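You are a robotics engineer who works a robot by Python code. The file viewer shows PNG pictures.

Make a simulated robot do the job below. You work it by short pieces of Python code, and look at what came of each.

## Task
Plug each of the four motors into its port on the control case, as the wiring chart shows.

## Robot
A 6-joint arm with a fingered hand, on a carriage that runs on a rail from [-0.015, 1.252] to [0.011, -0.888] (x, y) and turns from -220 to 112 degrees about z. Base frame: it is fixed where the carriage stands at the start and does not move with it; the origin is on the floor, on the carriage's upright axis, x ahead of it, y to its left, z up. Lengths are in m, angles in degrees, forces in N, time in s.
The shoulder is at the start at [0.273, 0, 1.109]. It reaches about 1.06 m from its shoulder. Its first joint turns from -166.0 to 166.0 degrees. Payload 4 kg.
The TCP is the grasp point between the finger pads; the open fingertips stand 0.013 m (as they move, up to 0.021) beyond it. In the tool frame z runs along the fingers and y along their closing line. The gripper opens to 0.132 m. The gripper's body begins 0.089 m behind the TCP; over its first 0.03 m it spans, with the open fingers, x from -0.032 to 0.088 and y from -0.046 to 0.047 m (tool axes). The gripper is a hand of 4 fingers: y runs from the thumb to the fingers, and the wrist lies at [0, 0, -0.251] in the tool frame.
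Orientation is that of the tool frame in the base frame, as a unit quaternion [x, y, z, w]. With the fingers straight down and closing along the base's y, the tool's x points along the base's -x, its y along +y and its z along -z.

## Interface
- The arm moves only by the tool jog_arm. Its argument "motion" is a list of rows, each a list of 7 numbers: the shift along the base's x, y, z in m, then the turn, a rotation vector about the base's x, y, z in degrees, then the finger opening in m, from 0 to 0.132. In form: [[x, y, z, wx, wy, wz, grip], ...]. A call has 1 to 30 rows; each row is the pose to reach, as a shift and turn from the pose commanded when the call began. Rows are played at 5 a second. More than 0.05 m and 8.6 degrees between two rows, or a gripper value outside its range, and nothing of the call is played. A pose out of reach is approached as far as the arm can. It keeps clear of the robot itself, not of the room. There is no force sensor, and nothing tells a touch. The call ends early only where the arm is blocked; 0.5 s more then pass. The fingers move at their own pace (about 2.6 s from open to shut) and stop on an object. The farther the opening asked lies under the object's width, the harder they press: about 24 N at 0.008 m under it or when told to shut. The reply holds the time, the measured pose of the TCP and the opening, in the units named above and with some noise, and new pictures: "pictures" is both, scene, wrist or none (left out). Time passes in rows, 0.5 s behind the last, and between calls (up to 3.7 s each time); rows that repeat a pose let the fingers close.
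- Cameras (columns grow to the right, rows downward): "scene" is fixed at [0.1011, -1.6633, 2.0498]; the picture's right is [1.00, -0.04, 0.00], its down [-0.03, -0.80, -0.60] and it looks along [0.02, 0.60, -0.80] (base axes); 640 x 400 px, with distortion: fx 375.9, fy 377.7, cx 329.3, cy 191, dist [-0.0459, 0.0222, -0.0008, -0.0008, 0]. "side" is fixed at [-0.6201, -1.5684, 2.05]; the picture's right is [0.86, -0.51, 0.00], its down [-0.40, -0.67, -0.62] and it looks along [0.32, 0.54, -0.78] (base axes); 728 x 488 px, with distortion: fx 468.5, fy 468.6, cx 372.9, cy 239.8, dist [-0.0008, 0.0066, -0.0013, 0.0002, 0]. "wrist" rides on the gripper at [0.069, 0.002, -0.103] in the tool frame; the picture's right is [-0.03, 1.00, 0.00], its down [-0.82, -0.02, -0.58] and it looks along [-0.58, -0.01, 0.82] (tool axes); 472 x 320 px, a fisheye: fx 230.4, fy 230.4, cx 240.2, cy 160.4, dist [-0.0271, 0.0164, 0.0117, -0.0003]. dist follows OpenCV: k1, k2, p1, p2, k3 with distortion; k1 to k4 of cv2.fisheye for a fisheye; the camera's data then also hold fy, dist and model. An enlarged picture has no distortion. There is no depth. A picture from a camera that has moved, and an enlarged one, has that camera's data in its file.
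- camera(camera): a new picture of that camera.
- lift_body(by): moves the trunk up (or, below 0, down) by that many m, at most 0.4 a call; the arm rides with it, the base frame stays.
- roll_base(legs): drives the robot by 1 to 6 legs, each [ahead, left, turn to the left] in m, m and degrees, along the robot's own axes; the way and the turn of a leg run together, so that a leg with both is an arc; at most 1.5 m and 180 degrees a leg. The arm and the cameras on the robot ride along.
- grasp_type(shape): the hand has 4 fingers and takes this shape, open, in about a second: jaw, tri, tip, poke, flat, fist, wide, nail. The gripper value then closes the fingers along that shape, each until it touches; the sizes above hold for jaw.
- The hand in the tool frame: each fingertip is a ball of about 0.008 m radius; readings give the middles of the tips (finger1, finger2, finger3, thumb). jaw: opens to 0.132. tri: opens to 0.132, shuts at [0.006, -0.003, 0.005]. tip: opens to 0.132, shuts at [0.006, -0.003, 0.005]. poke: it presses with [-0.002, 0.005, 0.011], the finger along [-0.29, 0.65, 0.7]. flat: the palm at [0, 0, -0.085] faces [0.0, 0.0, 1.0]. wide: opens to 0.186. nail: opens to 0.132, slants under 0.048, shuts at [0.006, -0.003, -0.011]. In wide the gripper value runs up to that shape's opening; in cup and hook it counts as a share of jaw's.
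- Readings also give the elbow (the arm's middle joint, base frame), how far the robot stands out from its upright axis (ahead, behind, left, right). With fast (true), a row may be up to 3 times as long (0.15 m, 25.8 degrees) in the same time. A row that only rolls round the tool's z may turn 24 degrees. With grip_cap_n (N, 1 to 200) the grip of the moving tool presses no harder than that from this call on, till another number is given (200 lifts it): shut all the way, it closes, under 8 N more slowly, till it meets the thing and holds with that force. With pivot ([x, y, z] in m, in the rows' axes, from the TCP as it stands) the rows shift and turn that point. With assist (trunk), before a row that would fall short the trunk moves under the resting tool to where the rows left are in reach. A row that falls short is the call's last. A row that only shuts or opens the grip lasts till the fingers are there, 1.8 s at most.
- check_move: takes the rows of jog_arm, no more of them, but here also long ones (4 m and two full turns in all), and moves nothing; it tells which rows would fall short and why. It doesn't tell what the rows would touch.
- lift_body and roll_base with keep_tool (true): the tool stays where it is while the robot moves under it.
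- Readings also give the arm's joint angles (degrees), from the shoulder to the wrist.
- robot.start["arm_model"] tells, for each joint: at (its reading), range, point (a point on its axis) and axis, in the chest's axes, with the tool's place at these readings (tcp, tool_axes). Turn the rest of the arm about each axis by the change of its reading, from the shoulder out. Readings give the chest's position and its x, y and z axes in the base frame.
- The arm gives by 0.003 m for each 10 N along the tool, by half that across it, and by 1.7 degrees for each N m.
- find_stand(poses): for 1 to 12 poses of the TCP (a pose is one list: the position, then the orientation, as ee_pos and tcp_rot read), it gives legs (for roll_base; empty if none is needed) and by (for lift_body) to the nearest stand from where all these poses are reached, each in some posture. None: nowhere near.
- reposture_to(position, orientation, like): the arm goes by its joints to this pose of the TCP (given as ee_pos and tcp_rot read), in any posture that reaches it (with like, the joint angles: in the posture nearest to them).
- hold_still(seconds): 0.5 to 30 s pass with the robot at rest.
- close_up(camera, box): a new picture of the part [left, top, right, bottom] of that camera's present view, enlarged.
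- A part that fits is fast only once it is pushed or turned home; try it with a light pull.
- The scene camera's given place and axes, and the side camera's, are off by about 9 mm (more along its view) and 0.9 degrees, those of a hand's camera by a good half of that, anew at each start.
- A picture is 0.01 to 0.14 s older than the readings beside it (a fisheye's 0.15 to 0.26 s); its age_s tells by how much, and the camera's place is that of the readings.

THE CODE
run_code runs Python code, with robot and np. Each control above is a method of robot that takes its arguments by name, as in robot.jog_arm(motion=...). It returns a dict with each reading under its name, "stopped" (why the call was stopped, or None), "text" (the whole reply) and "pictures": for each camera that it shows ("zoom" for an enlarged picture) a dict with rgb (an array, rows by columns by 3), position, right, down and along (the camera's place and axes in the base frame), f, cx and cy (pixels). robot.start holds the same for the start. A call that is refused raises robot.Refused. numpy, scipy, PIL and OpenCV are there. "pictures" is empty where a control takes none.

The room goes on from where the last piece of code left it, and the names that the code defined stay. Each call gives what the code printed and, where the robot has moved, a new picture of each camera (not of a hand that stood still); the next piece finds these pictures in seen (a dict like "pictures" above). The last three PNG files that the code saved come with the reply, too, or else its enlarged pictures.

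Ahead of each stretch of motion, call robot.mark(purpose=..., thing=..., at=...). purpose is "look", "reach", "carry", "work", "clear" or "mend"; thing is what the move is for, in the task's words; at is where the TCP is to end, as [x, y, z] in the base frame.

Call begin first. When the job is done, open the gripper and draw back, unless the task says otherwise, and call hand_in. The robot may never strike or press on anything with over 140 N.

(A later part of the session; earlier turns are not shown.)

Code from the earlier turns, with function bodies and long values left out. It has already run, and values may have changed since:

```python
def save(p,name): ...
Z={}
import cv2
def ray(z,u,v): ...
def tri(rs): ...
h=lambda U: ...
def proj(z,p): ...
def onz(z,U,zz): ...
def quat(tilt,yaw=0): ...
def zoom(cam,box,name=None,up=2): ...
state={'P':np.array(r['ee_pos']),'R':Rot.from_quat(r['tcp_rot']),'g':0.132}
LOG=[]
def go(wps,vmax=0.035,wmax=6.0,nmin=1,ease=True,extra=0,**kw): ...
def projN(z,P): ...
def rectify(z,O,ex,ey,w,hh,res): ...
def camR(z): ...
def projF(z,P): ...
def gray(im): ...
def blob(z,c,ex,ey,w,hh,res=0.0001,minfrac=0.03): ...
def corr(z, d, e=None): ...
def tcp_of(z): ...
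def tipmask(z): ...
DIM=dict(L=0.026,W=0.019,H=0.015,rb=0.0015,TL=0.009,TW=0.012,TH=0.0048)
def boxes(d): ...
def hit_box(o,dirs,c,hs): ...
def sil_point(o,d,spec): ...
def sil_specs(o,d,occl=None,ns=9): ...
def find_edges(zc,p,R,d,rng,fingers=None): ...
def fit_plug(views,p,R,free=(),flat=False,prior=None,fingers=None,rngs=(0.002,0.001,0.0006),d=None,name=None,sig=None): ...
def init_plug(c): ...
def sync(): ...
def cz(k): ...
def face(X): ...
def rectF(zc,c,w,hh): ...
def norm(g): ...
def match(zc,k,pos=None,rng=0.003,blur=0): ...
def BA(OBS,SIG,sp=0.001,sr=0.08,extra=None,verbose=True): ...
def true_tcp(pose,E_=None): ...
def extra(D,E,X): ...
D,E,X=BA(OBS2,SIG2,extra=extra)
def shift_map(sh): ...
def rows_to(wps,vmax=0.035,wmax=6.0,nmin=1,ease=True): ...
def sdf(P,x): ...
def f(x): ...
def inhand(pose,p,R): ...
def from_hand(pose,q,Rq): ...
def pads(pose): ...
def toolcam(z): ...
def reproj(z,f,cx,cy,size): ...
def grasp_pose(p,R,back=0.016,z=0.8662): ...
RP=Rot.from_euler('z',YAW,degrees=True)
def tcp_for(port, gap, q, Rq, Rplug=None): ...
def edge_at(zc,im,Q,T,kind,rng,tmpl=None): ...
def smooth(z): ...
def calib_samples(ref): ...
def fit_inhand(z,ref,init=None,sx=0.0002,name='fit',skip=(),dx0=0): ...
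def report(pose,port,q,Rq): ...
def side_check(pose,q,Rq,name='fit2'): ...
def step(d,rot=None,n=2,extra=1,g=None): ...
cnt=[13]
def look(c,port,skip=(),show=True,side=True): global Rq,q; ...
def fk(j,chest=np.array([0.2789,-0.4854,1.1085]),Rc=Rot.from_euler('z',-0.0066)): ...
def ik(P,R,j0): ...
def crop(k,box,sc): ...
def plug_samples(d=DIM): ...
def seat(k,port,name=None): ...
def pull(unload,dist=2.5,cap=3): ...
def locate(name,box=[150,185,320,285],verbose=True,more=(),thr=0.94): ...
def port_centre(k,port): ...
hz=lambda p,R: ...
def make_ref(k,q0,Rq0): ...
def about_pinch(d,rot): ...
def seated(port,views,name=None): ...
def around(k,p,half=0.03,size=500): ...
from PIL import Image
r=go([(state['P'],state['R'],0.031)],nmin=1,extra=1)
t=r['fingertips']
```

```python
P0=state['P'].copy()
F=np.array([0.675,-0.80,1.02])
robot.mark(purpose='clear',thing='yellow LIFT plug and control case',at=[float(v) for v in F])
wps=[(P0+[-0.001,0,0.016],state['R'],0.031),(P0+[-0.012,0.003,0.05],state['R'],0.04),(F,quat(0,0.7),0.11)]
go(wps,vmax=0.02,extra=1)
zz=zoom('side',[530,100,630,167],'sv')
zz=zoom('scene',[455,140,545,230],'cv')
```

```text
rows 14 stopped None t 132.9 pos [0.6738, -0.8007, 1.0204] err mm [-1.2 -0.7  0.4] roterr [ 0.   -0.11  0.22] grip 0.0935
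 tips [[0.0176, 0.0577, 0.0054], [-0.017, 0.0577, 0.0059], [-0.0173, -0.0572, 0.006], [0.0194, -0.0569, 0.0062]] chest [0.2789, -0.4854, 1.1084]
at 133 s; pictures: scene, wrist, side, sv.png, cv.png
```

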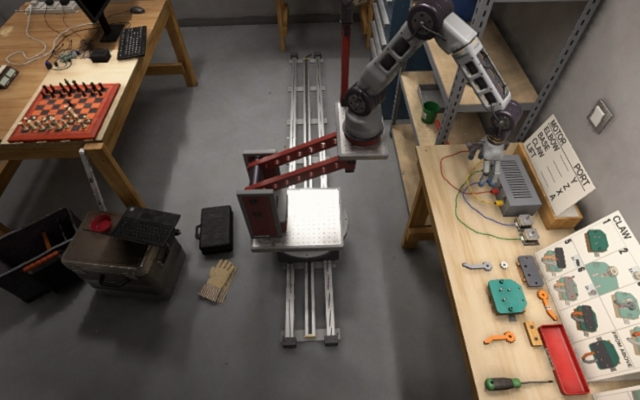

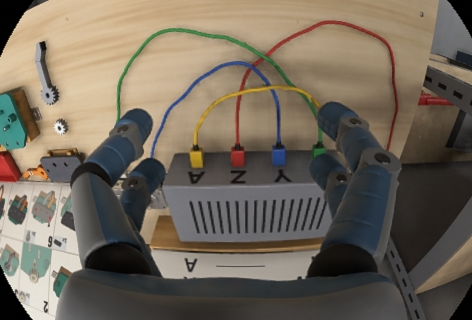

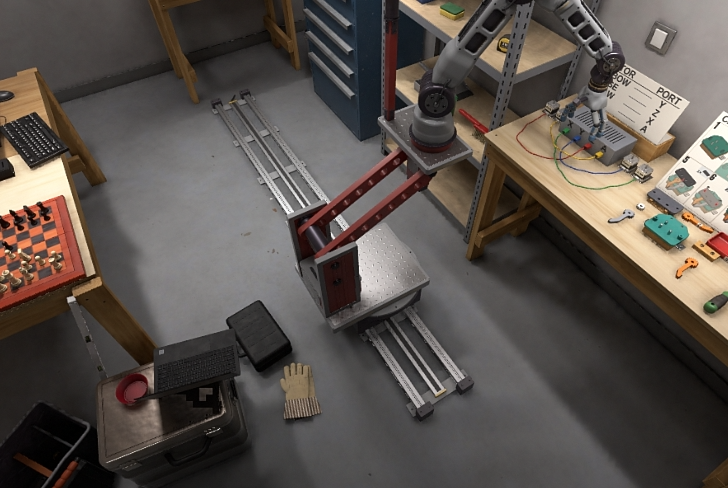

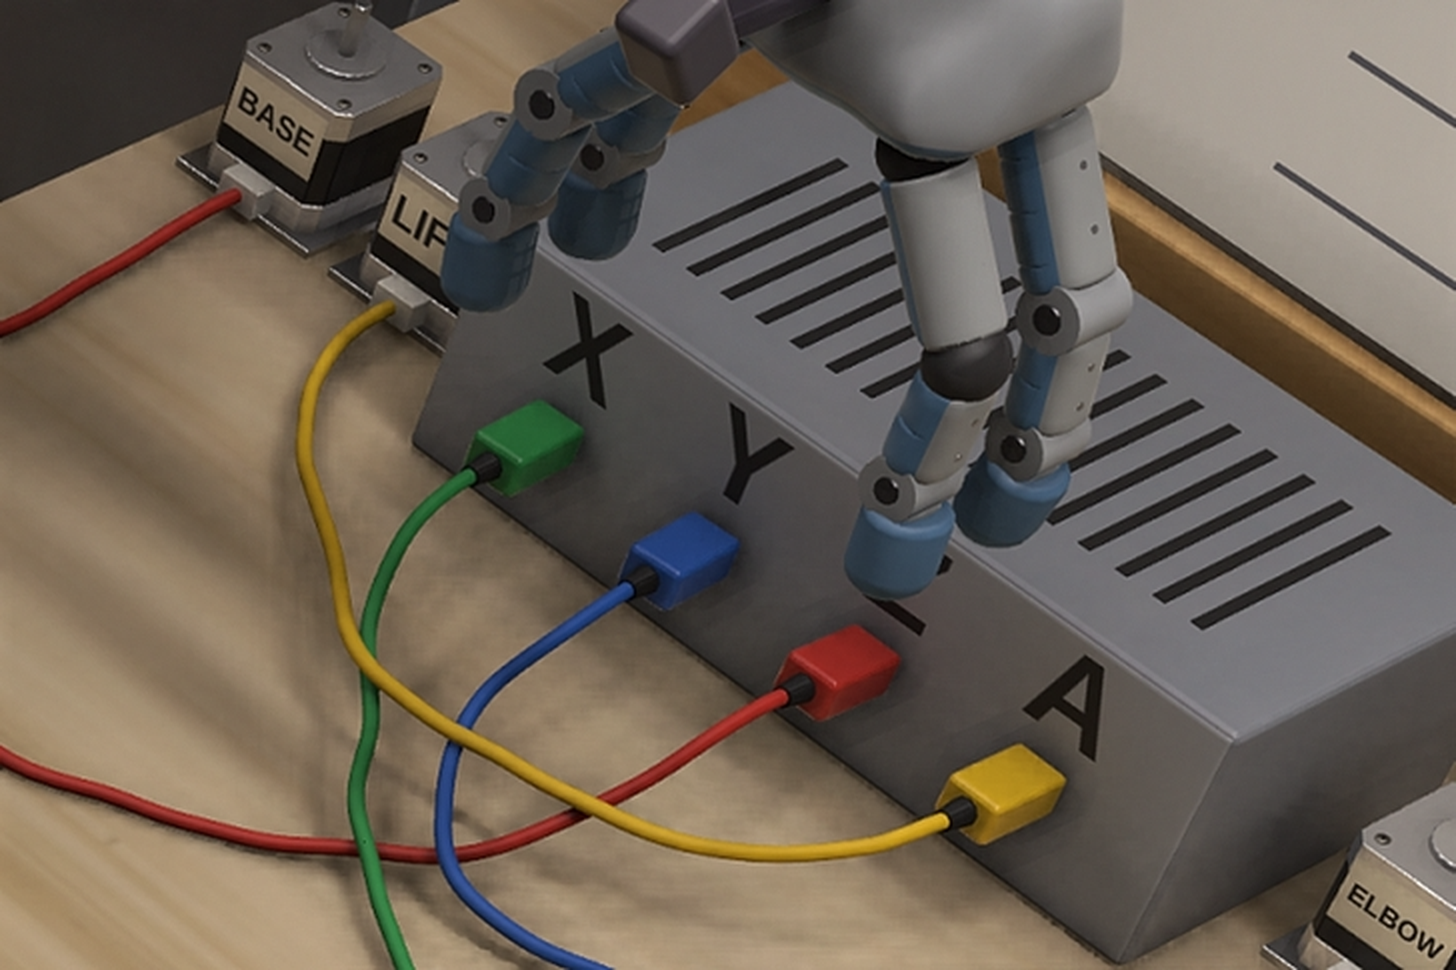

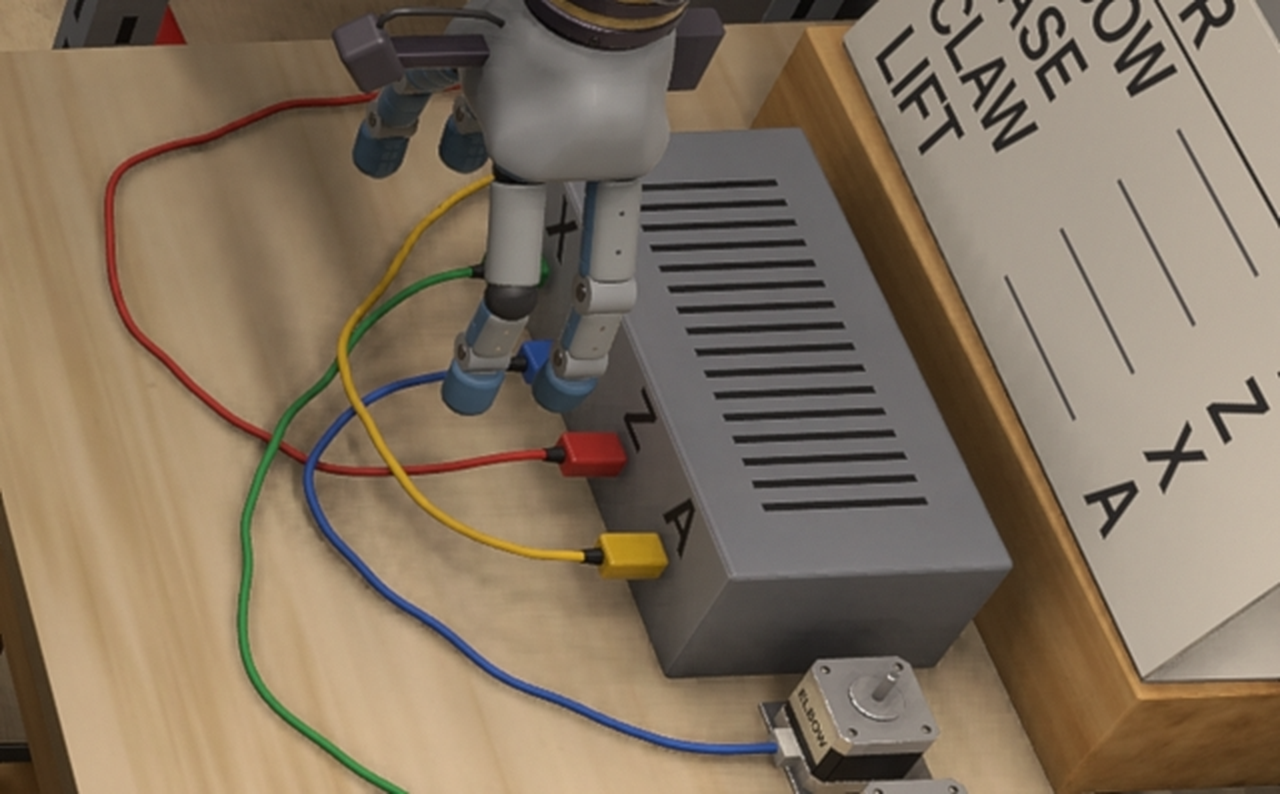

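```python
P,R=locate('w54',box=[180,140,300,200])
zA=zoom('wrist',[176,130,256,190],'w54a'); zA['pose']='w54'
zB=zoom('wrist',[255,128,335,188],'w54b'); zB['pose']='w54'
Z['s54']=zoom('side',[558,122,610,162]); Z['c54']=zoom('scene',[478,178,516,212])
for k,v in (('X',['s54']),('Y',['s54','w54b']),('Z',['s54','c54','w54a']),('A',['s54','c54','w54a'])):
    try: seated(k,v)
    except Exception as e: print(k,e)
```

```text
w54 feats ['Ytl', 'Ytr', 'Ybl', 'Ybr', 'Ztl', 'Ztr', 'Zbl', 'Zbr', 'Atl', 'Atr', 'Abl', 'Abr'] rms 0.36 E [ 0.7  -0.04 -0.04] [-0.09 -0.   -0.  ] sd [0.37 0.55 0.33] 
  tcp [ 0.6748 -0.7999  1.022 ] minus commanded [-0.22  0.13  2.  ] [-0.05 -0.2   0.01]
fit p [ 0.7994 -0.682   0.8712] rpy [-0.94 -0.72  1.95] n [42] rms 0.31 sd mm [6.56 4.01 5.38] deg [0.84 0.77 0.57] {}
X body front vs port (ahead,left,up) mm [ 12.74   7.24 -10.64]
fit p [ 0.7877 -0.7442  0.8809] rpy [3.73 0.94 4.65] n [42, 46] rms 1.62 sd mm [0.16 0.1  0.22] deg [0.62 0.84 0.27] {}
Y body front vs port (ahead,left,up) mm [ 0.16  0.52 -0.88]
fit p [ 0.7876 -0.7999  0.8823] rpy [-0.78  3.32  0.04] n [42, 40, 47] rms 0.73 sd mm [0.06 0.07 0.11] deg [0.46 0.43 0.19] {}
Z body front vs port (ahead,left,up) mm [-0.47 -0.38  0.47]
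fit p [ 0.789  -0.8545  0.8819] rpy [ 1.35  0.14 -0.52] n [41, 40, 46] rms 1.29 sd mm [0.06 0.06 0.13] deg [0.59 0.55 0.22] {}
A body front vs port (ahead,left,up) mm [0.23 0.12 0.08]
at 133 s; pictures: w54a.png, w54b.png
```

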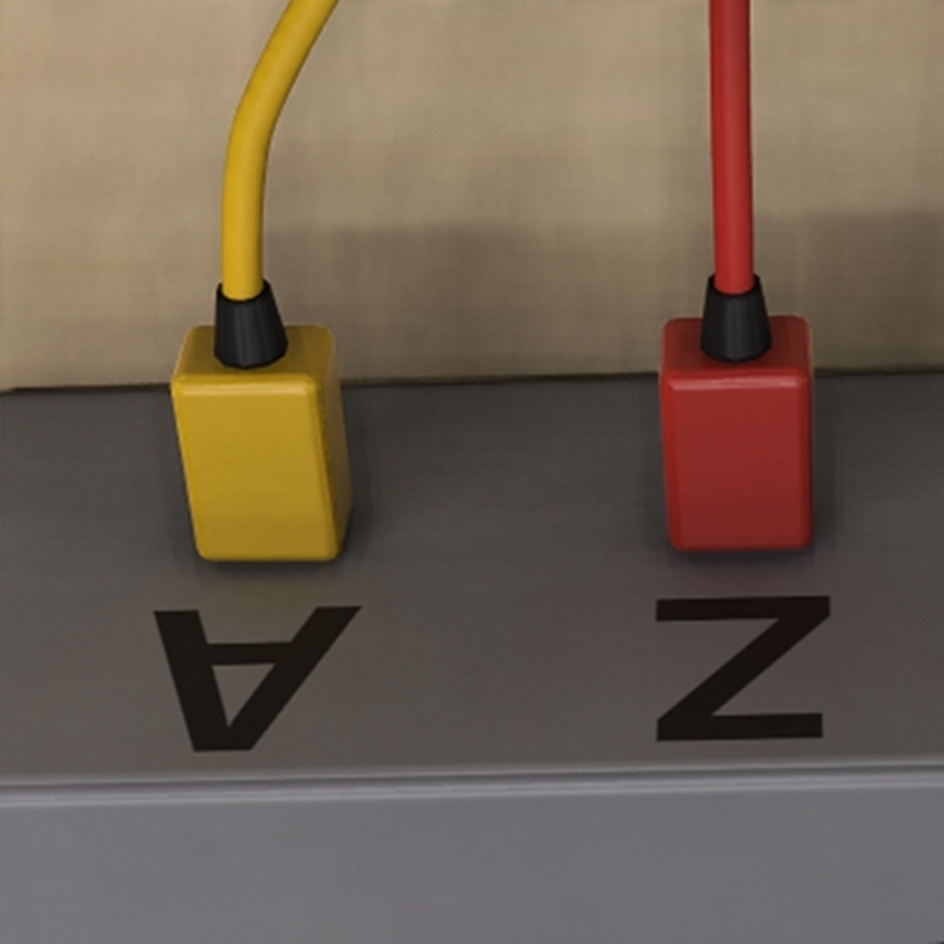

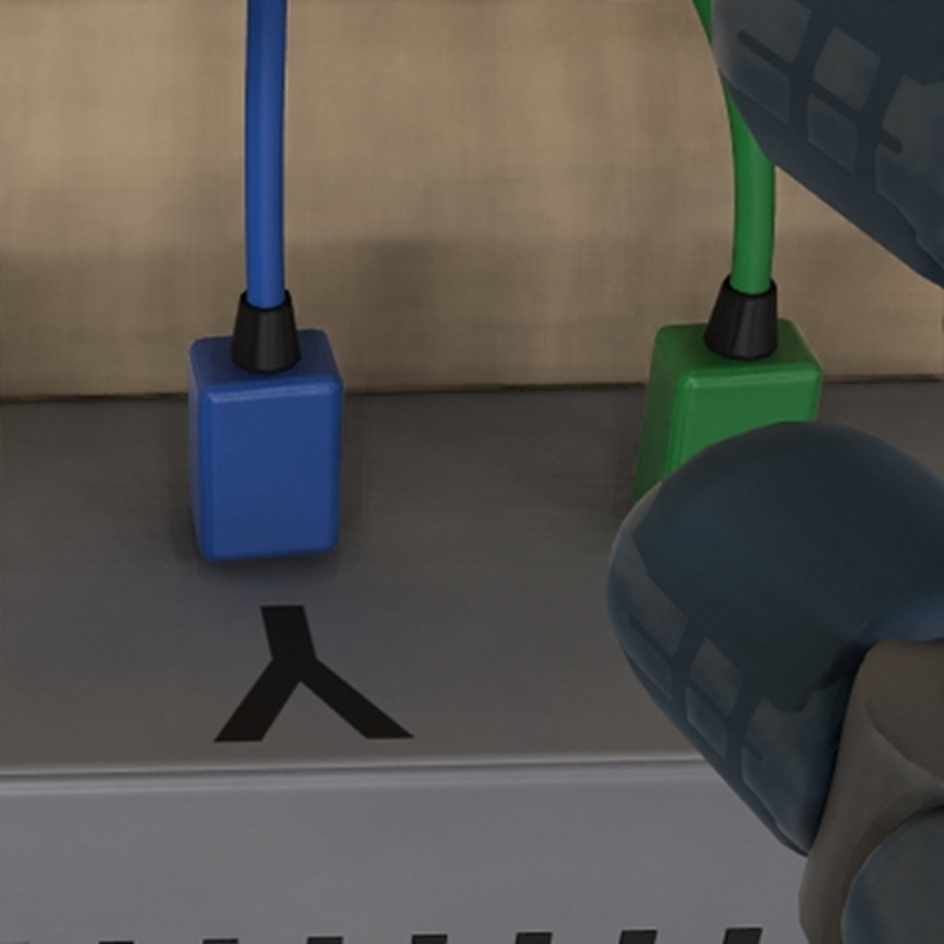

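```python
print([k for k in Z if k[0] in 'sc' and k[1:2].isdigit()])
for k in ('X','Y','Z'):
    seated(k,['s44b','c44b'])
Z['s54b']=zoom('side',[560,122,604,153]); Z['c54b']=zoom('scene',[478,166,516,200])
a=Z['s44b']['rgb']; b=Z['s54b']['rgb']; print(a.shape,b.shape)
if a.shape==b.shape:
    Image.fromarray(np.vstack([np.hstack([a,b]),np.hstack([np.clip(128+2*(a.astype(int)-b.astype(int)),0,255).astype(np.uint8),b*0])])).save('cmp.png')
seated('Y',['s54b','w54b'],name='fy')
```

```text
['s3', 'c3', 'c5', 's5', 's7', 'c8', 's8', 'c9', 's9', 'c10', 's11', 'c12', 's12', 'c17', 'c20', 's20', 's21', 's22', 'c23', 's26', 'c27', 's27', 's28', 's29', 'c29', 's30', 'c31', 'c36', 's36', 's37', 's37b', 'c37b', 's44b', 'c44b', 's54', 'c54']
fit p [ 0.7863 -0.69    0.8818] rpy [-0.92  0.17  2.44] n [42, 40] rms 0.56 sd mm [0.11 0.11 0.13] deg [0.59 0.39 0.3 ] {}
X body front vs port (ahead,left,up) mm [-0.4  -0.58  0.03]
fit p [ 0.7867 -0.745   0.882 ] rpy [-1.    1.98  2.27] n [42, 40] rms 0.49 sd mm [0.11 0.1  0.13] deg [0.58 0.39 0.28] {}
Y body front vs port (ahead,left,up) mm [-0.84 -0.31  0.16]
fit p [ 0.7878 -0.8     0.8821] rpy [-1.28  3.54 -0.24] n [42, 40] rms 0.57 sd mm [0.11 0.1  0.13] deg [0.59 0.4  0.29] {}
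Z body front vs port (ahead,left,up) mm [-0.27 -0.42  0.25]
(485, 728, 3) (485, 728, 3)
fit p [ 0.7878 -0.7442  0.8808] rpy [2.79 0.93 4.46] n [42, 46] rms 1.72 sd mm [0.16 0.11 0.2 ] deg [0.7  0.65 0.25] {}
Y body front vs port (ahead,left,up) mm [ 0.25  0.45 -0.98]
at 133 s; pictures: cmp.png, fy.png
```

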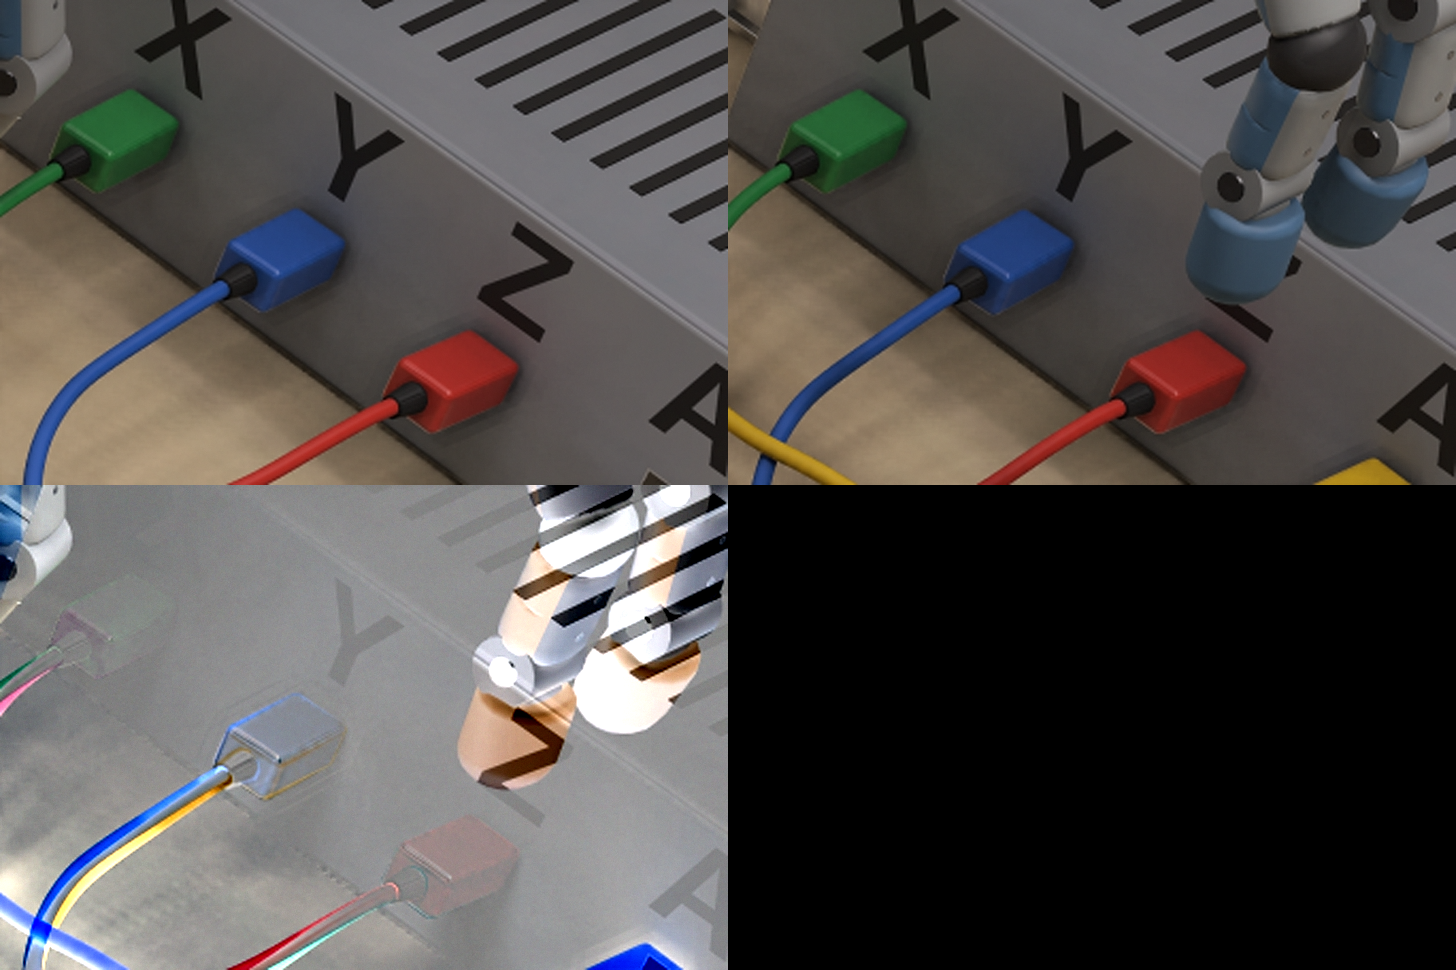

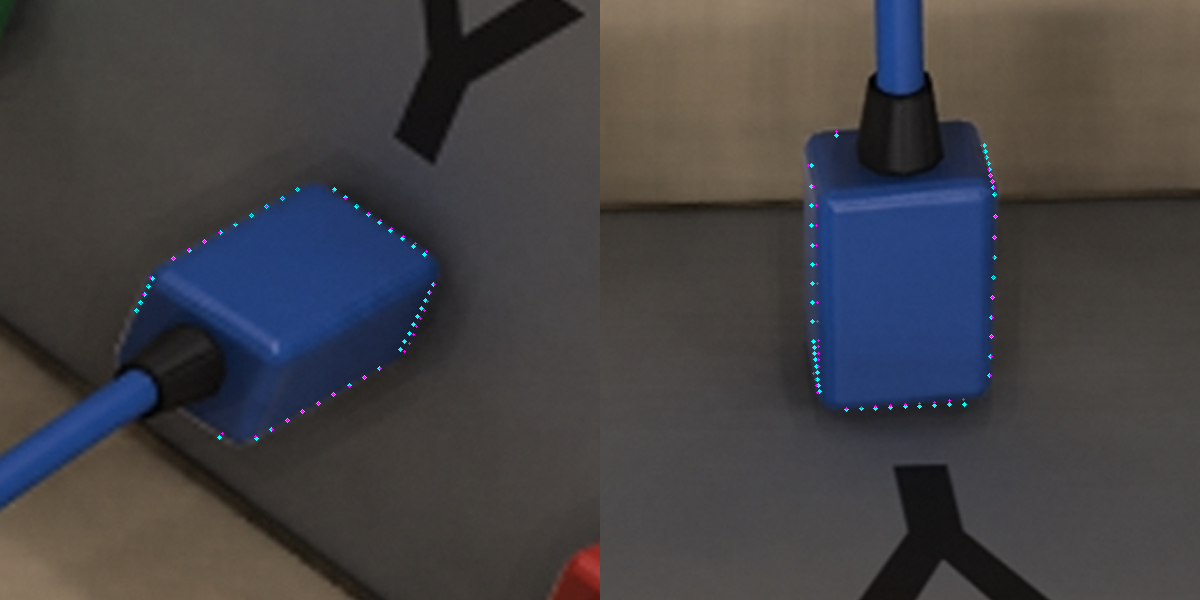

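```python
ims=[]
for k,box in (('A',[176,140,216,186]),('Z',[218,140,258,186]),('Y',[260,138,300,184])):
    z=zoom('wrist',box); z['pose']='w54'; Z['w54'+k]=z
    ims.append(seat('w54'+k,k))
Image.fromarray(np.hstack(ims)).resize((1440,540),Image.LANCZOS).save('seat.png')
for k in 'AZY':
    def pr(p,R,k=k):
        d=RP.inv().apply(p-X[k]); return np.r_[d[1]/0.0003,d[2]/0.0002]
    for v in (['s54'],['w54'+k],['s54','w54'+k]):
        p,R_,_=fit_plug([cz(n) for n in v],X[k],RP,rngs=(0.0015,0.001,0.0008),prior=pr,d=dict(DIM,TL=0.0))
        print('   ',k,v,(RP.inv().apply(p-X[k])*1e3).round(2))
k='X'
p,R_,_=fit_plug([cz('s54')],X[k],RP,rngs=(0.0015,0.001,0.0008),prior=lambda p,R:RP.inv().apply(p-X['X'])[1:]/[0.0003,0.0002],d=dict(DIM,TL=0.0)); print('X',(RP.inv().apply(p-X[k])*1e3).round(2))
```

```text
w54A body edge seen at 5.38 mm, letter foot at 14.38 mm, between 9.00
w54Z body edge seen at 5.38 mm, letter foot at 14.38 mm, between 9.00
w54Y body edge seen at 4.25 mm, letter foot at 14.25 mm, between 10.00
fit p [ 0.7895 -0.8546  0.8818] rpy [-1.51 -0.98 -2.76] n [42] rms 0.66 sd mm [0.26 0.14 0.19] deg [0.84 0.6  0.42] {}
    A ['s54'] [ 0.79 -0.05  0.01]
fit p [ 0.7883 -0.8541  0.8824] rpy [1.99 0.74 0.04] n [46] rms 0.99 sd mm [0.57 0.15 0.7 ] deg [0.5  1.02 0.28] {}
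    A ['w54A'] [-0.42  0.51  0.63]
fit p [ 0.7888 -0.8543  0.882 ] rpy [ 1.89  0.23 -0.15] n [42, 46] rms 1.49 sd mm [0.08 0.05 0.14] deg [0.45 0.59 0.19] {}
    A ['s54', 'w54A'] [0.05 0.3  0.19]
fit p [ 0.7884 -0.7996  0.8818] rpy [-0.78  3.48 -0.16] n [42] rms 0.41 sd mm [0.26 0.15 0.19] deg [0.77 0.5  0.37] {}
    Z ['s54'] [ 0.28 -0.08 -0.03]
fit p [ 0.7872 -0.7997  0.8825] rpy [-0.13  4.1   0.44] n [47] rms 0.98 sd mm [0.45 0.1  0.52] deg [0.51 1.1  0.23] {}
    Z ['w54Z'] [-0.91 -0.16  0.7 ]
fit p [ 0.7875 -0.7999  0.8823] rpy [-0.84  3.55  0.04] n [42, 47] rms 0.95 sd mm [0.09 0.08 0.14] deg [0.44 0.54 0.19] {}
    Z ['s54', 'w54Z'] [-0.56 -0.34  0.44]
fit p [ 0.7871 -0.7449  0.8818] rpy [-0.88  1.3   4.03] n [42] rms 0.36 sd mm [0.28 0.17 0.2 ] deg [0.78 0.55 0.36] {}
    Y ['s54'] [-0.45 -0.23 -0.07]
fit p [ 0.7866 -0.7442  0.8818] rpy [4.18 1.48 5.76] n [45] rms 2.16 sd mm [0.28 0.08 0.2 ] deg [0.58 1.72 0.25] {}
    Y ['w54Y'] [-0.93  0.53 -0.01]
fit p [ 0.7871 -0.7443  0.8815] rpy [2.32 0.44 5.05] n [42, 46] rms 2.33 sd mm [0.14 0.09 0.21] deg [0.62 0.79 0.22] {}
    Y ['s54', 'w54Y'] [-0.42  0.37 -0.38]
fit p [ 0.7865 -0.6899  0.8817] rpy [-0.62  0.24  2.79] n [42] rms 0.49 sd mm [0.31 0.2  0.23] deg [0.82 0.56 0.4 ] {}
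X [-0.19 -0.43 -0.11]
at 133 s; pictures: seat.png
```

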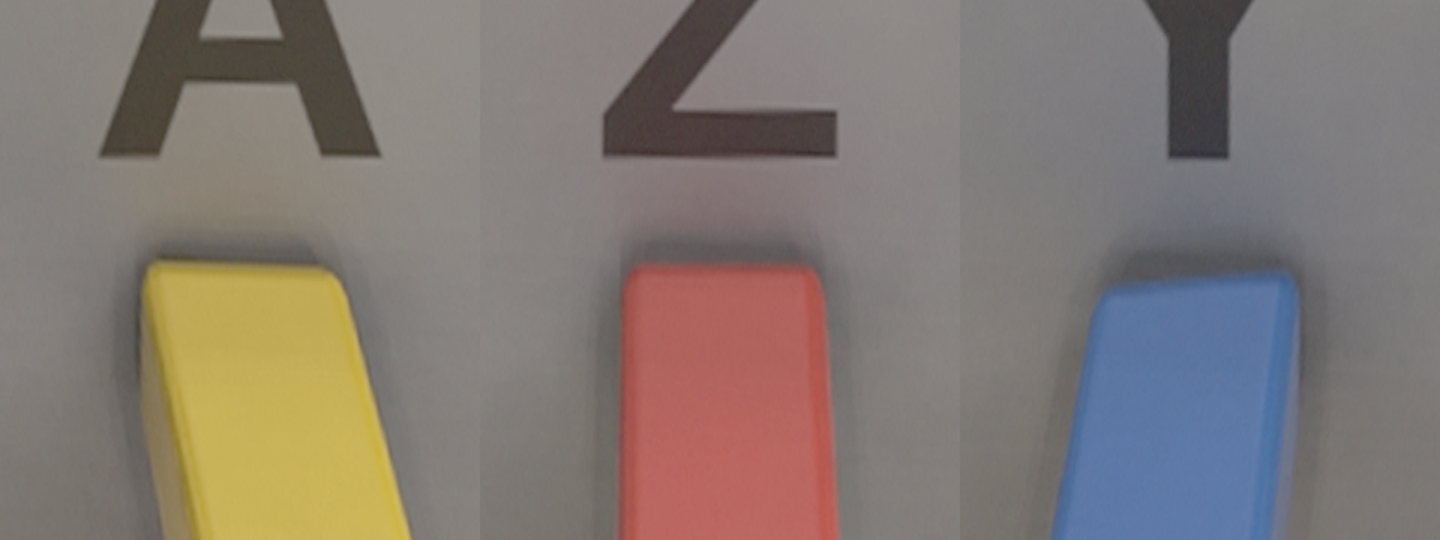

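```python
print([ (k,Z[k].get('pose')) for k in Z if k.startswith('w3') or k.startswith('w4')])
ims=[];names=[]
for k in Z:
    if k[0]=='w' and k[1:3].isdigit() and 31<=int(k[1:3])<=44 and Z[k].get('pose') in E:
        zc=cz(k); u=proj(zc,X['Y']+[0,0,0.008]); h,w=zc['rgb'].shape[:2]
        if 30<u[0]<w-30 and 30<u[1]<h-30:
            try:
                ims.append(seat(k,'Y')); names.append(k)
            except Exception as e: print(k,e)
print(names)
if ims: Image.fromarray(np.hstack(ims)).save('seat.png')
for v in (['s37b','c37b'],['s36','c36']):
    try: seated('Y',v)
    except Exception as e: print(e)
```

```text
[('w3', 'w3'), ('w3b', 'w3'), ('w4', 'w4'), ('w4b', 'w4'), ('w4c', 'w4'), ('w4d', 'w4'), ('w30', 'w30'), ('w30a', 'w30'), ('w31', 'w31'), ('w31a', 'w31'), ('w32', 'w32'), ('w32a', 'w32'), ('w33', 'w33'), ('w33a', 'w33'), ('w34', 'w34'), ('w34a', 'w34'), ('w35', 'w35'), ('w35a', 'w35'), ('w36', 'w36'), ('w36a', 'w36'), ('w36b', 'w36'), ('w37', 'w37'), ('w37a', 'w37'), ('w37b', None), ('w38', 'w38'), ('w38a', 'w38'), ('w39', 'w39'), ('w39a', 'w39'), ('w40', 'w40'), ('w40a', 'w40'), ('w41', 'w41'), ('w41a', 'w41'), ('w42', 'w42'), ('w42a', 'w42'), ('w43a', None), ('w44', 'w44'), ('w44a', 'w44'), ('w45', 'w45'), ('w45a', 'w45'), ('w46', 'w46'), ('w46a', 'w46'), ('w47', 'w47'), ('w47a', 'w47'), ('w48', 'w48'), ('w48a', 'w48'), ('w49', 'w49'), ('w49a', 'w49')]
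w31 body edge seen at 3.62 mm, letter foot at 14.25 mm, between 10.62
w31a body edge seen at 3.62 mm, letter foot at 14.25 mm, between 10.62
w32 body edge seen at 0.50 mm, letter foot at 14.25 mm, between 13.75
w32a body edge seen at 0.38 mm, letter foot at 14.25 mm, between 13.88
w33 body edge seen at 2.25 mm, letter foot at 14.25 mm, between 12.00
w33a body edge seen at 2.25 mm, letter foot at 14.25 mm, between 12.00
w34 body edge seen at 4.25 mm, letter foot at 14.25 mm, between 10.00
w34a body edge seen at 4.12 mm, letter foot at 14.12 mm, between 10.00
w35 body edge seen at 5.00 mm, letter foot at 14.12 mm, between 9.12
w35a body edge seen at 4.75 mm, letter foot at 14.12 mm, between 9.38
w36 body edge seen at 4.25 mm, letter foot at 14.12 mm, between 9.88
w36a body edge seen at 4.75 mm, letter foot at 14.12 mm, between 9.38
['w31', 'w31a', 'w32', 'w32a', 'w33', 'w33a', 'w34', 'w34a', 'w35', 'w35a', 'w36', 'w36a']
fit p [ 0.7865 -0.7451  0.8822] rpy [-1.02  2.21  2.08] n [42, 40] rms 0.62 sd mm [0.11 0.1  0.14] deg [0.58 0.37 0.28] {}
Y body front vs port (ahead,left,up) mm [-1.04 -0.36  0.37]
fit p [ 0.7856 -0.747   0.8831] rpy [-6.92  2.35 -1.05] n [25, 16] rms 1.01 sd mm [0.32 0.38 0.4 ] deg [1.6  1.07 0.94] {}
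Y body front vs port (ahead,left,up) mm [-2.   -2.26  1.28]
at 133 s; pictures: none, as the robot has not moved
```

```python
qb=np.array([-0.0372,0.0002,0.0094]); Rqb=quat(0).inv()
G,RG=tcp_for('Y',-0.0084,qb,Rqb); print(G,(RG*quat(0).inv()).as_euler('xyz',degrees=True))
zw=zoom('wrist',[215,60,345,190]); zw['pose']='w54'
zs=zoom('side',[545,115,610,170])
out=[]
tips=np.array([[0.018,0.021,0.005],[-0.018,0.021,0.005],[-0.018,-0.021,0.005],[0.018,-0.021,0.005]])
for z in (zw,zs):
    zc=cz(z); im=z['rgb'].copy(); 
    for t in tips:
        for tt in (t,t+[0,np.sign(t[1])*0.02,-0.016]):
            c=G+RG.apply(tt); u=proj(zc,c); rad=0.0105*zc['f']/((c-zc['position'])@zc['along'])
            cv2.circle(im,(int(u[0]),int(u[1])),int(rad),(255,0,255),1)
    out.append(cv2.resize(im,(int(im.shape[1]*700/im.shape[0]),700)))
Image.fromarray(np.hstack(out)).save('ov.png')
```

```text
[ 0.74971653 -0.7453534   0.89123038] [0.         0.         0.69878297]
at 133 s; pictures: ov.png
```

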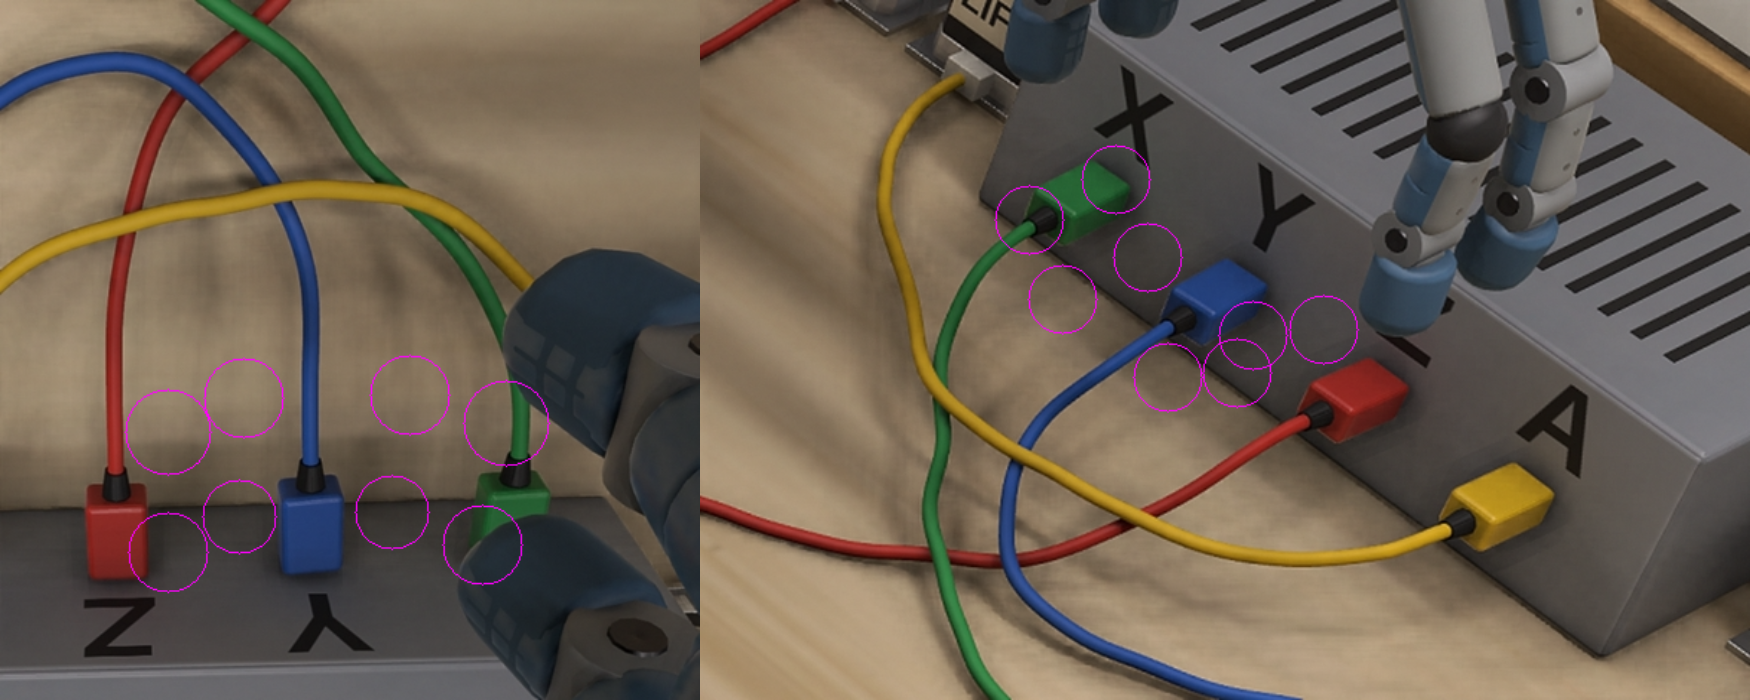

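```python
G[2]=0.892
state['P'],state['R']=true_tcp('w54')
robot.mark(purpose='mend',thing='blue ELBOW plug in port Y, to press it fully home',at=[float(v) for v in G])
H=G+[-0.001,0,0.022]
wps=[([0.715,-0.768,0.975],RG,0.024),([0.7455,-0.7465,0.932],RG,0.024),(H,RG,0.024)]
go(wps,vmax=0.02,extra=1)
P,R=locate('w55',box=[185,165,290,265])
z=zoom('wrist',[176,95,296,215],'w55a'); z['pose']='w55'
```

```text
rows 12 stopped None t 135.8 pos [0.7464, -0.7464, 0.9129] err mm [-2.3 -1.  -1.1] roterr [-0.    0.23 -0.13] grip 0.025
 tips [[0.0173, 0.0198, 0.0051], [-0.0184, 0.0198, 0.0048], [-0.0175, -0.0204, 0.0052], [0.0191, -0.0199, 0.0044]] chest [0.2789, -0.4854, 1.1085]
w55 feats ['Ytl', 'Ytr', 'Ybl', 'Ybr'] rms 0.68 E [1.68 0.88 0.12] [ 0.03 -0.03 -0.02] sd [0.53 0.27 0.49] 
  tcp [ 0.7484 -0.7462  0.9141] minus commanded [-0.29 -0.86  0.07] [-0.01  0.21 -0.18]
at 136 s; pictures: scene, wrist, side, w55a.png
```

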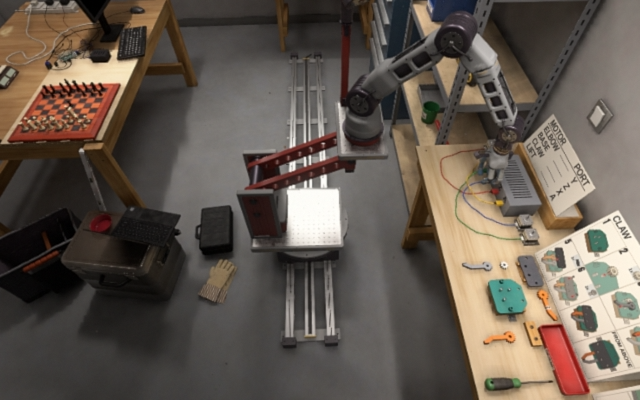

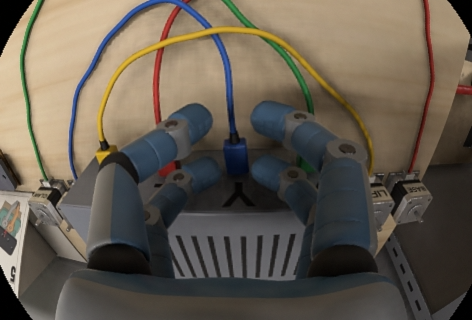

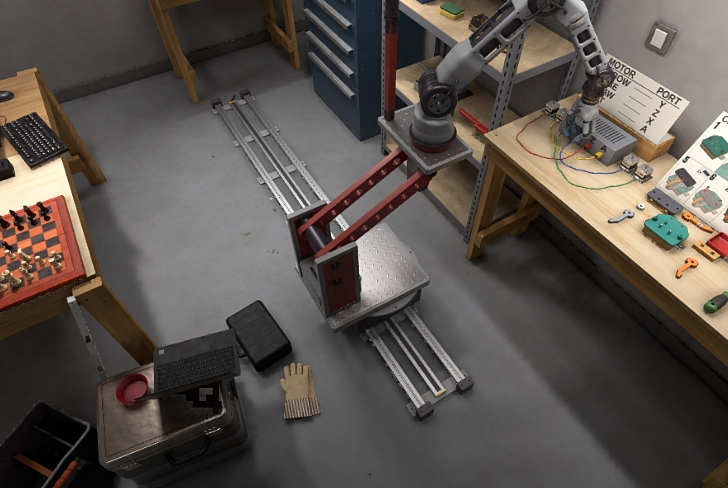

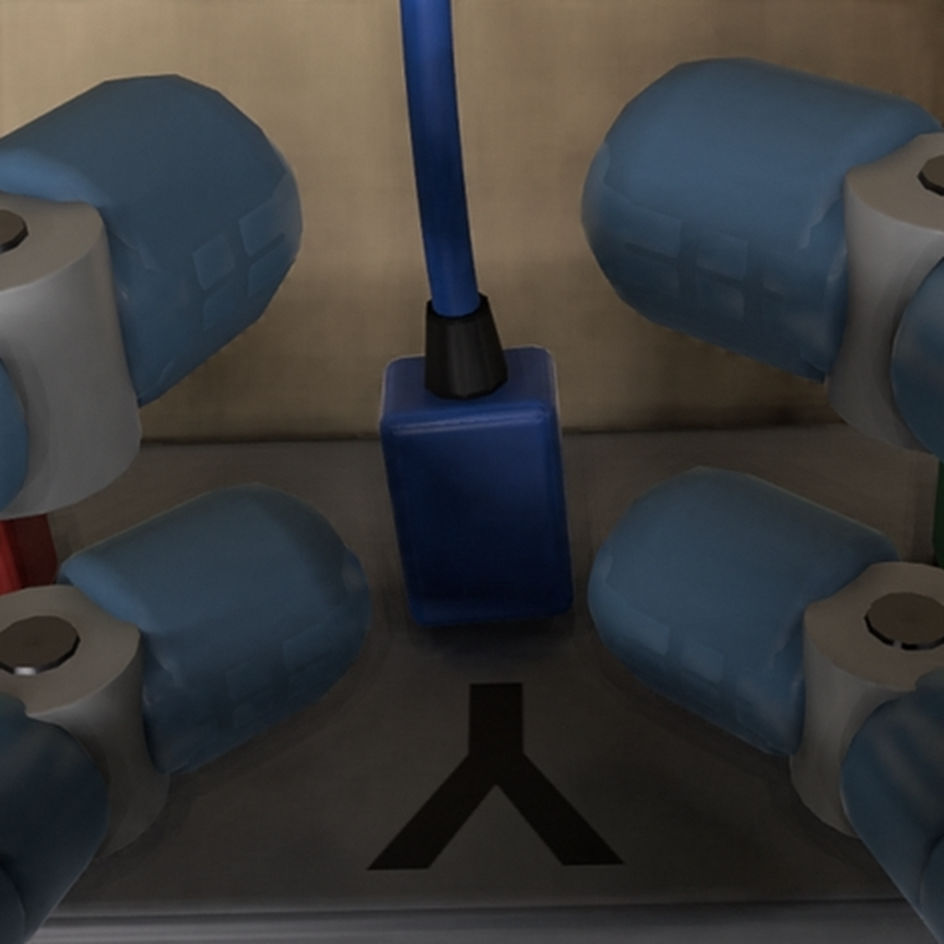

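```python
state['P'],state['R']=P,R
G2=G+[0,-0.0003,0]
go([(G2,RG,0.024)],vmax=0.008,extra=2)
P,R=locate('w56',box=[185,175,290,275])
z=zoom('wrist',[196,135,276,215],'w56a'); z['pose']='w56'
im=seat('w56a','Y')
zz=zoom('side',[545,110,615,157],'sv')
```

```text
rows 7 stopped None t 137.3 pos [0.7486, -0.7457, 0.8887] err mm [-1.1 -0.  -3.3] roterr [-0.    0.23 -0.13] grip 0.025
 tips [[0.0173, 0.0198, 0.0051], [-0.0184, 0.0198, 0.0048], [-0.0175, -0.0204, 0.0052], [0.0191, -0.0199, 0.0044]] chest [0.2789, -0.4854, 1.1084]
w56 feats ['Ytl', 'Ytr', 'Ybl', 'Ybr'] rms 0.47 E [ 0.85  0.55 -0.08] [ 0.04 -0.02 -0.02] sd [0.44 0.25 0.35] 
  tcp [ 0.7499 -0.7441  0.8901] minus commanded [ 0.22  1.5  -1.86] [-0.03  0.24 -0.23]
w56a body edge seen at 4.63 mm, letter foot at 14.25 mm, between 9.62
at 137 s; pictures: scene, wrist, side, w56a.png, sv.png
```

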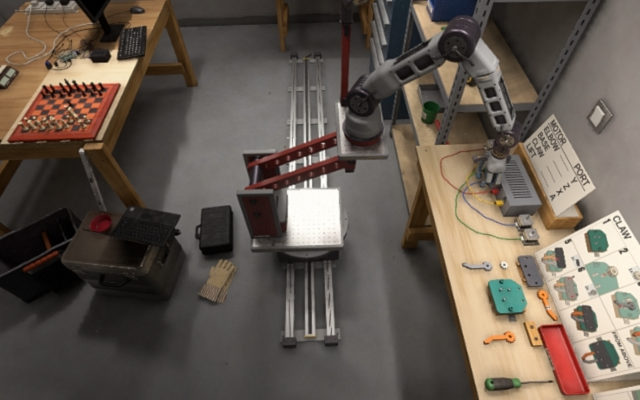

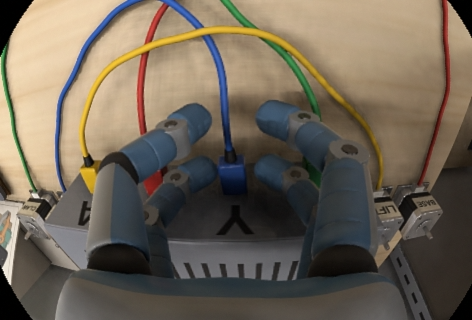

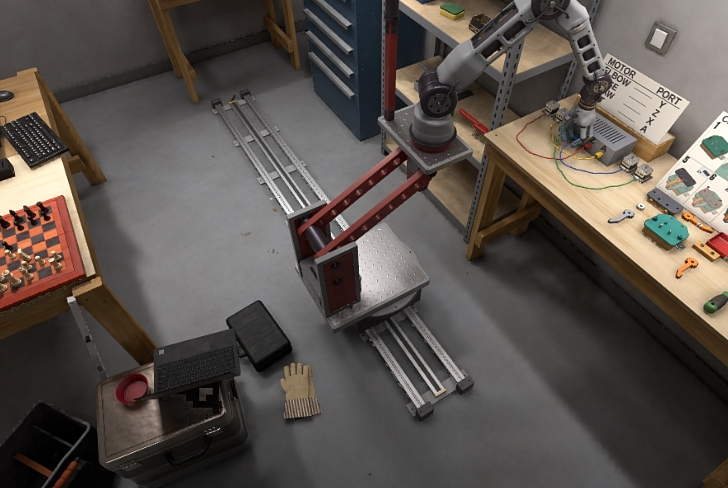

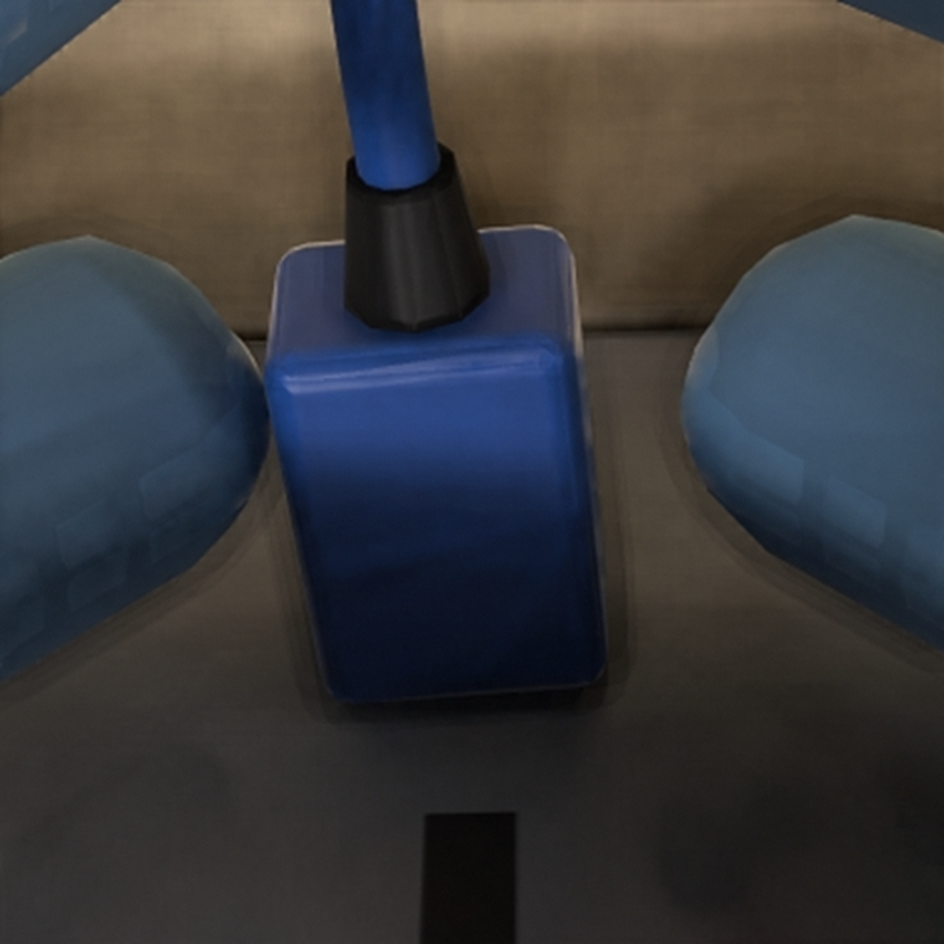

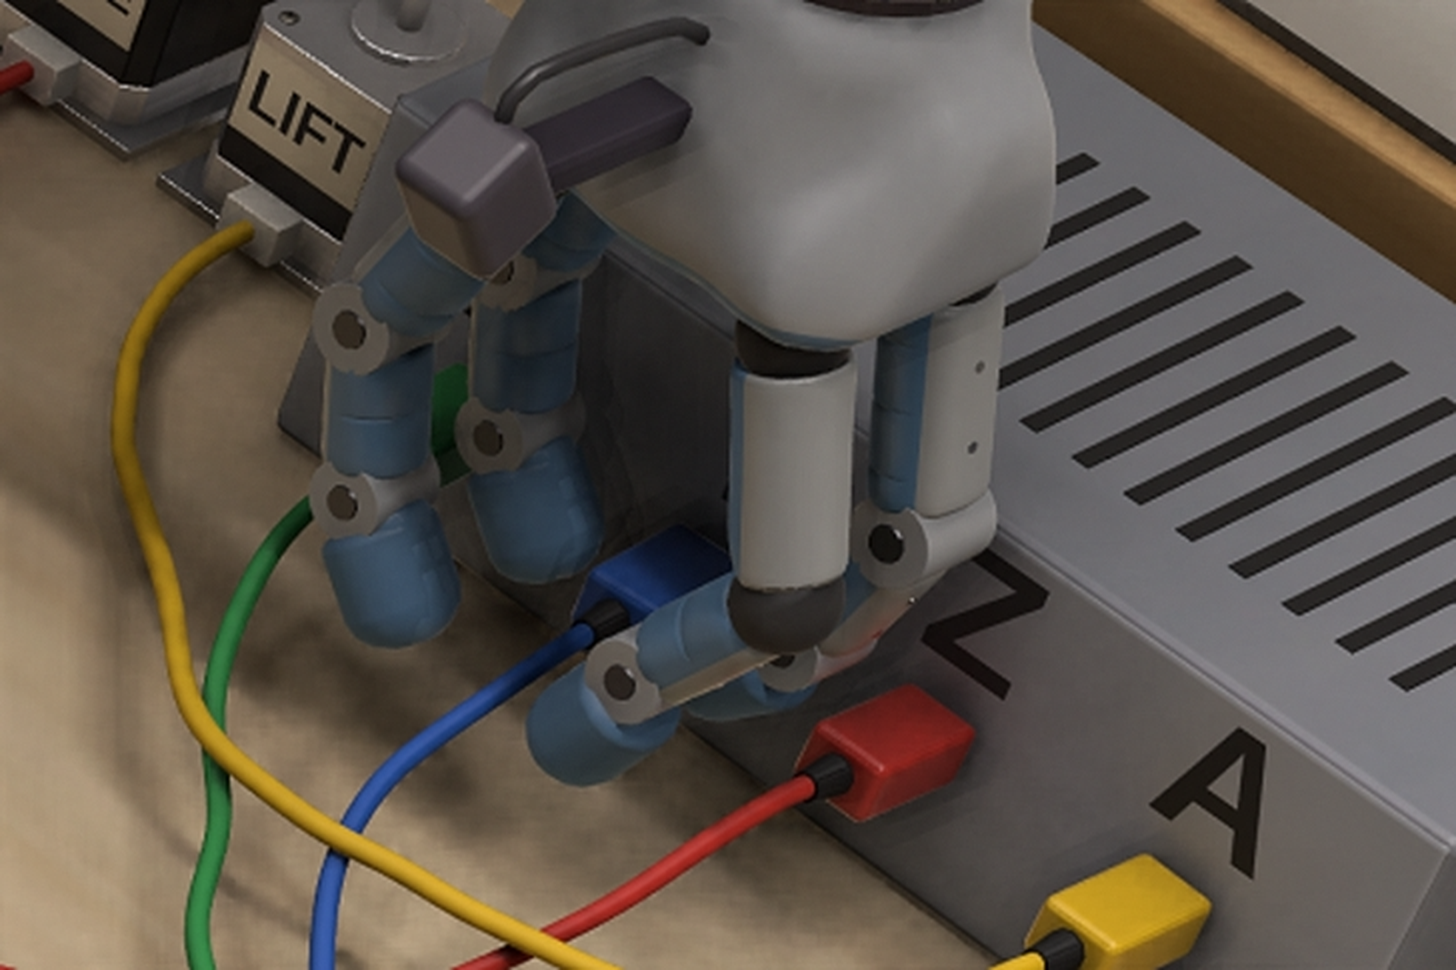

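```python
state['P'],state['R']=P,R
G3=np.array([P[0],G[1]+0.0001,0.8908]); d=G3-P; w=np.degrees((RG*R.inv()).as_rotvec()); print(d*1e3,w)
rows=[list(map(float,np.r_[d,w,0.024]))]+[list(map(float,np.r_[d,w,0.008]))]*3
r=robot.jog_arm(motion=rows,pictures='none'); state['P'],state['R'],state['g'],state['r']=G3,RG,0.008,r; LOG.append(r)
print(r['stopped'],r['ee_pos'],r['grip_width'],r['fingertips'])
cnt[0]=56; q=np.array([-0.037,0.0,0.009]); Rq=quat(0).inv()
look('b','Y',skip=('tipf','tips'),side=False)
im=seat('w57a','Y')
```

```text
[ 0.         -1.1041331   0.66466179] [ 0.03035656 -0.23768661  0.23449292]
None [0.7486, -0.7476, 0.8897] 0.0105 [[0.0178, 0.008, 0.0026], [-0.0169, 0.0129, 0.0053], [-0.0177, -0.0134, 0.0043], [0.0192, -0.01, 0.0034]]
w57 feats ['Ytl', 'Ytr', 'Ybl', 'Ybr'] rms 0.78 E [ 1.27 -0.53 -0.09] [ 0.01 -0.04 -0.03] sd [0.5  0.26 0.39] 
  tcp [ 0.7495 -0.7458  0.8909] minus commanded [-0.43 -0.54  0.12] [-0.07 -0.34  0.36]
inhand q [-37.57   0.12   9.66] rpy [-0.87  2.14  1.46] pinch shift [-0.16 -1.54 -2.54] sd [0.2  0.24 0.19] [0.62 0.2  0.45] {'front': (9, 0.13), 'rearb': (6, 0.73), 'necks': (12, 1.0), 'neckb': (7, 0.44)}
tip vs port (ahead,left,up) mm [ 8.6  -0.01 -0.63] plug rpy vs port [-0.96  1.81  1.82]
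w57a body edge seen at 4.88 mm, letter foot at 14.25 mm, between 9.38
at 139 s; pictures: scene, wrist, side, w57a.png
```

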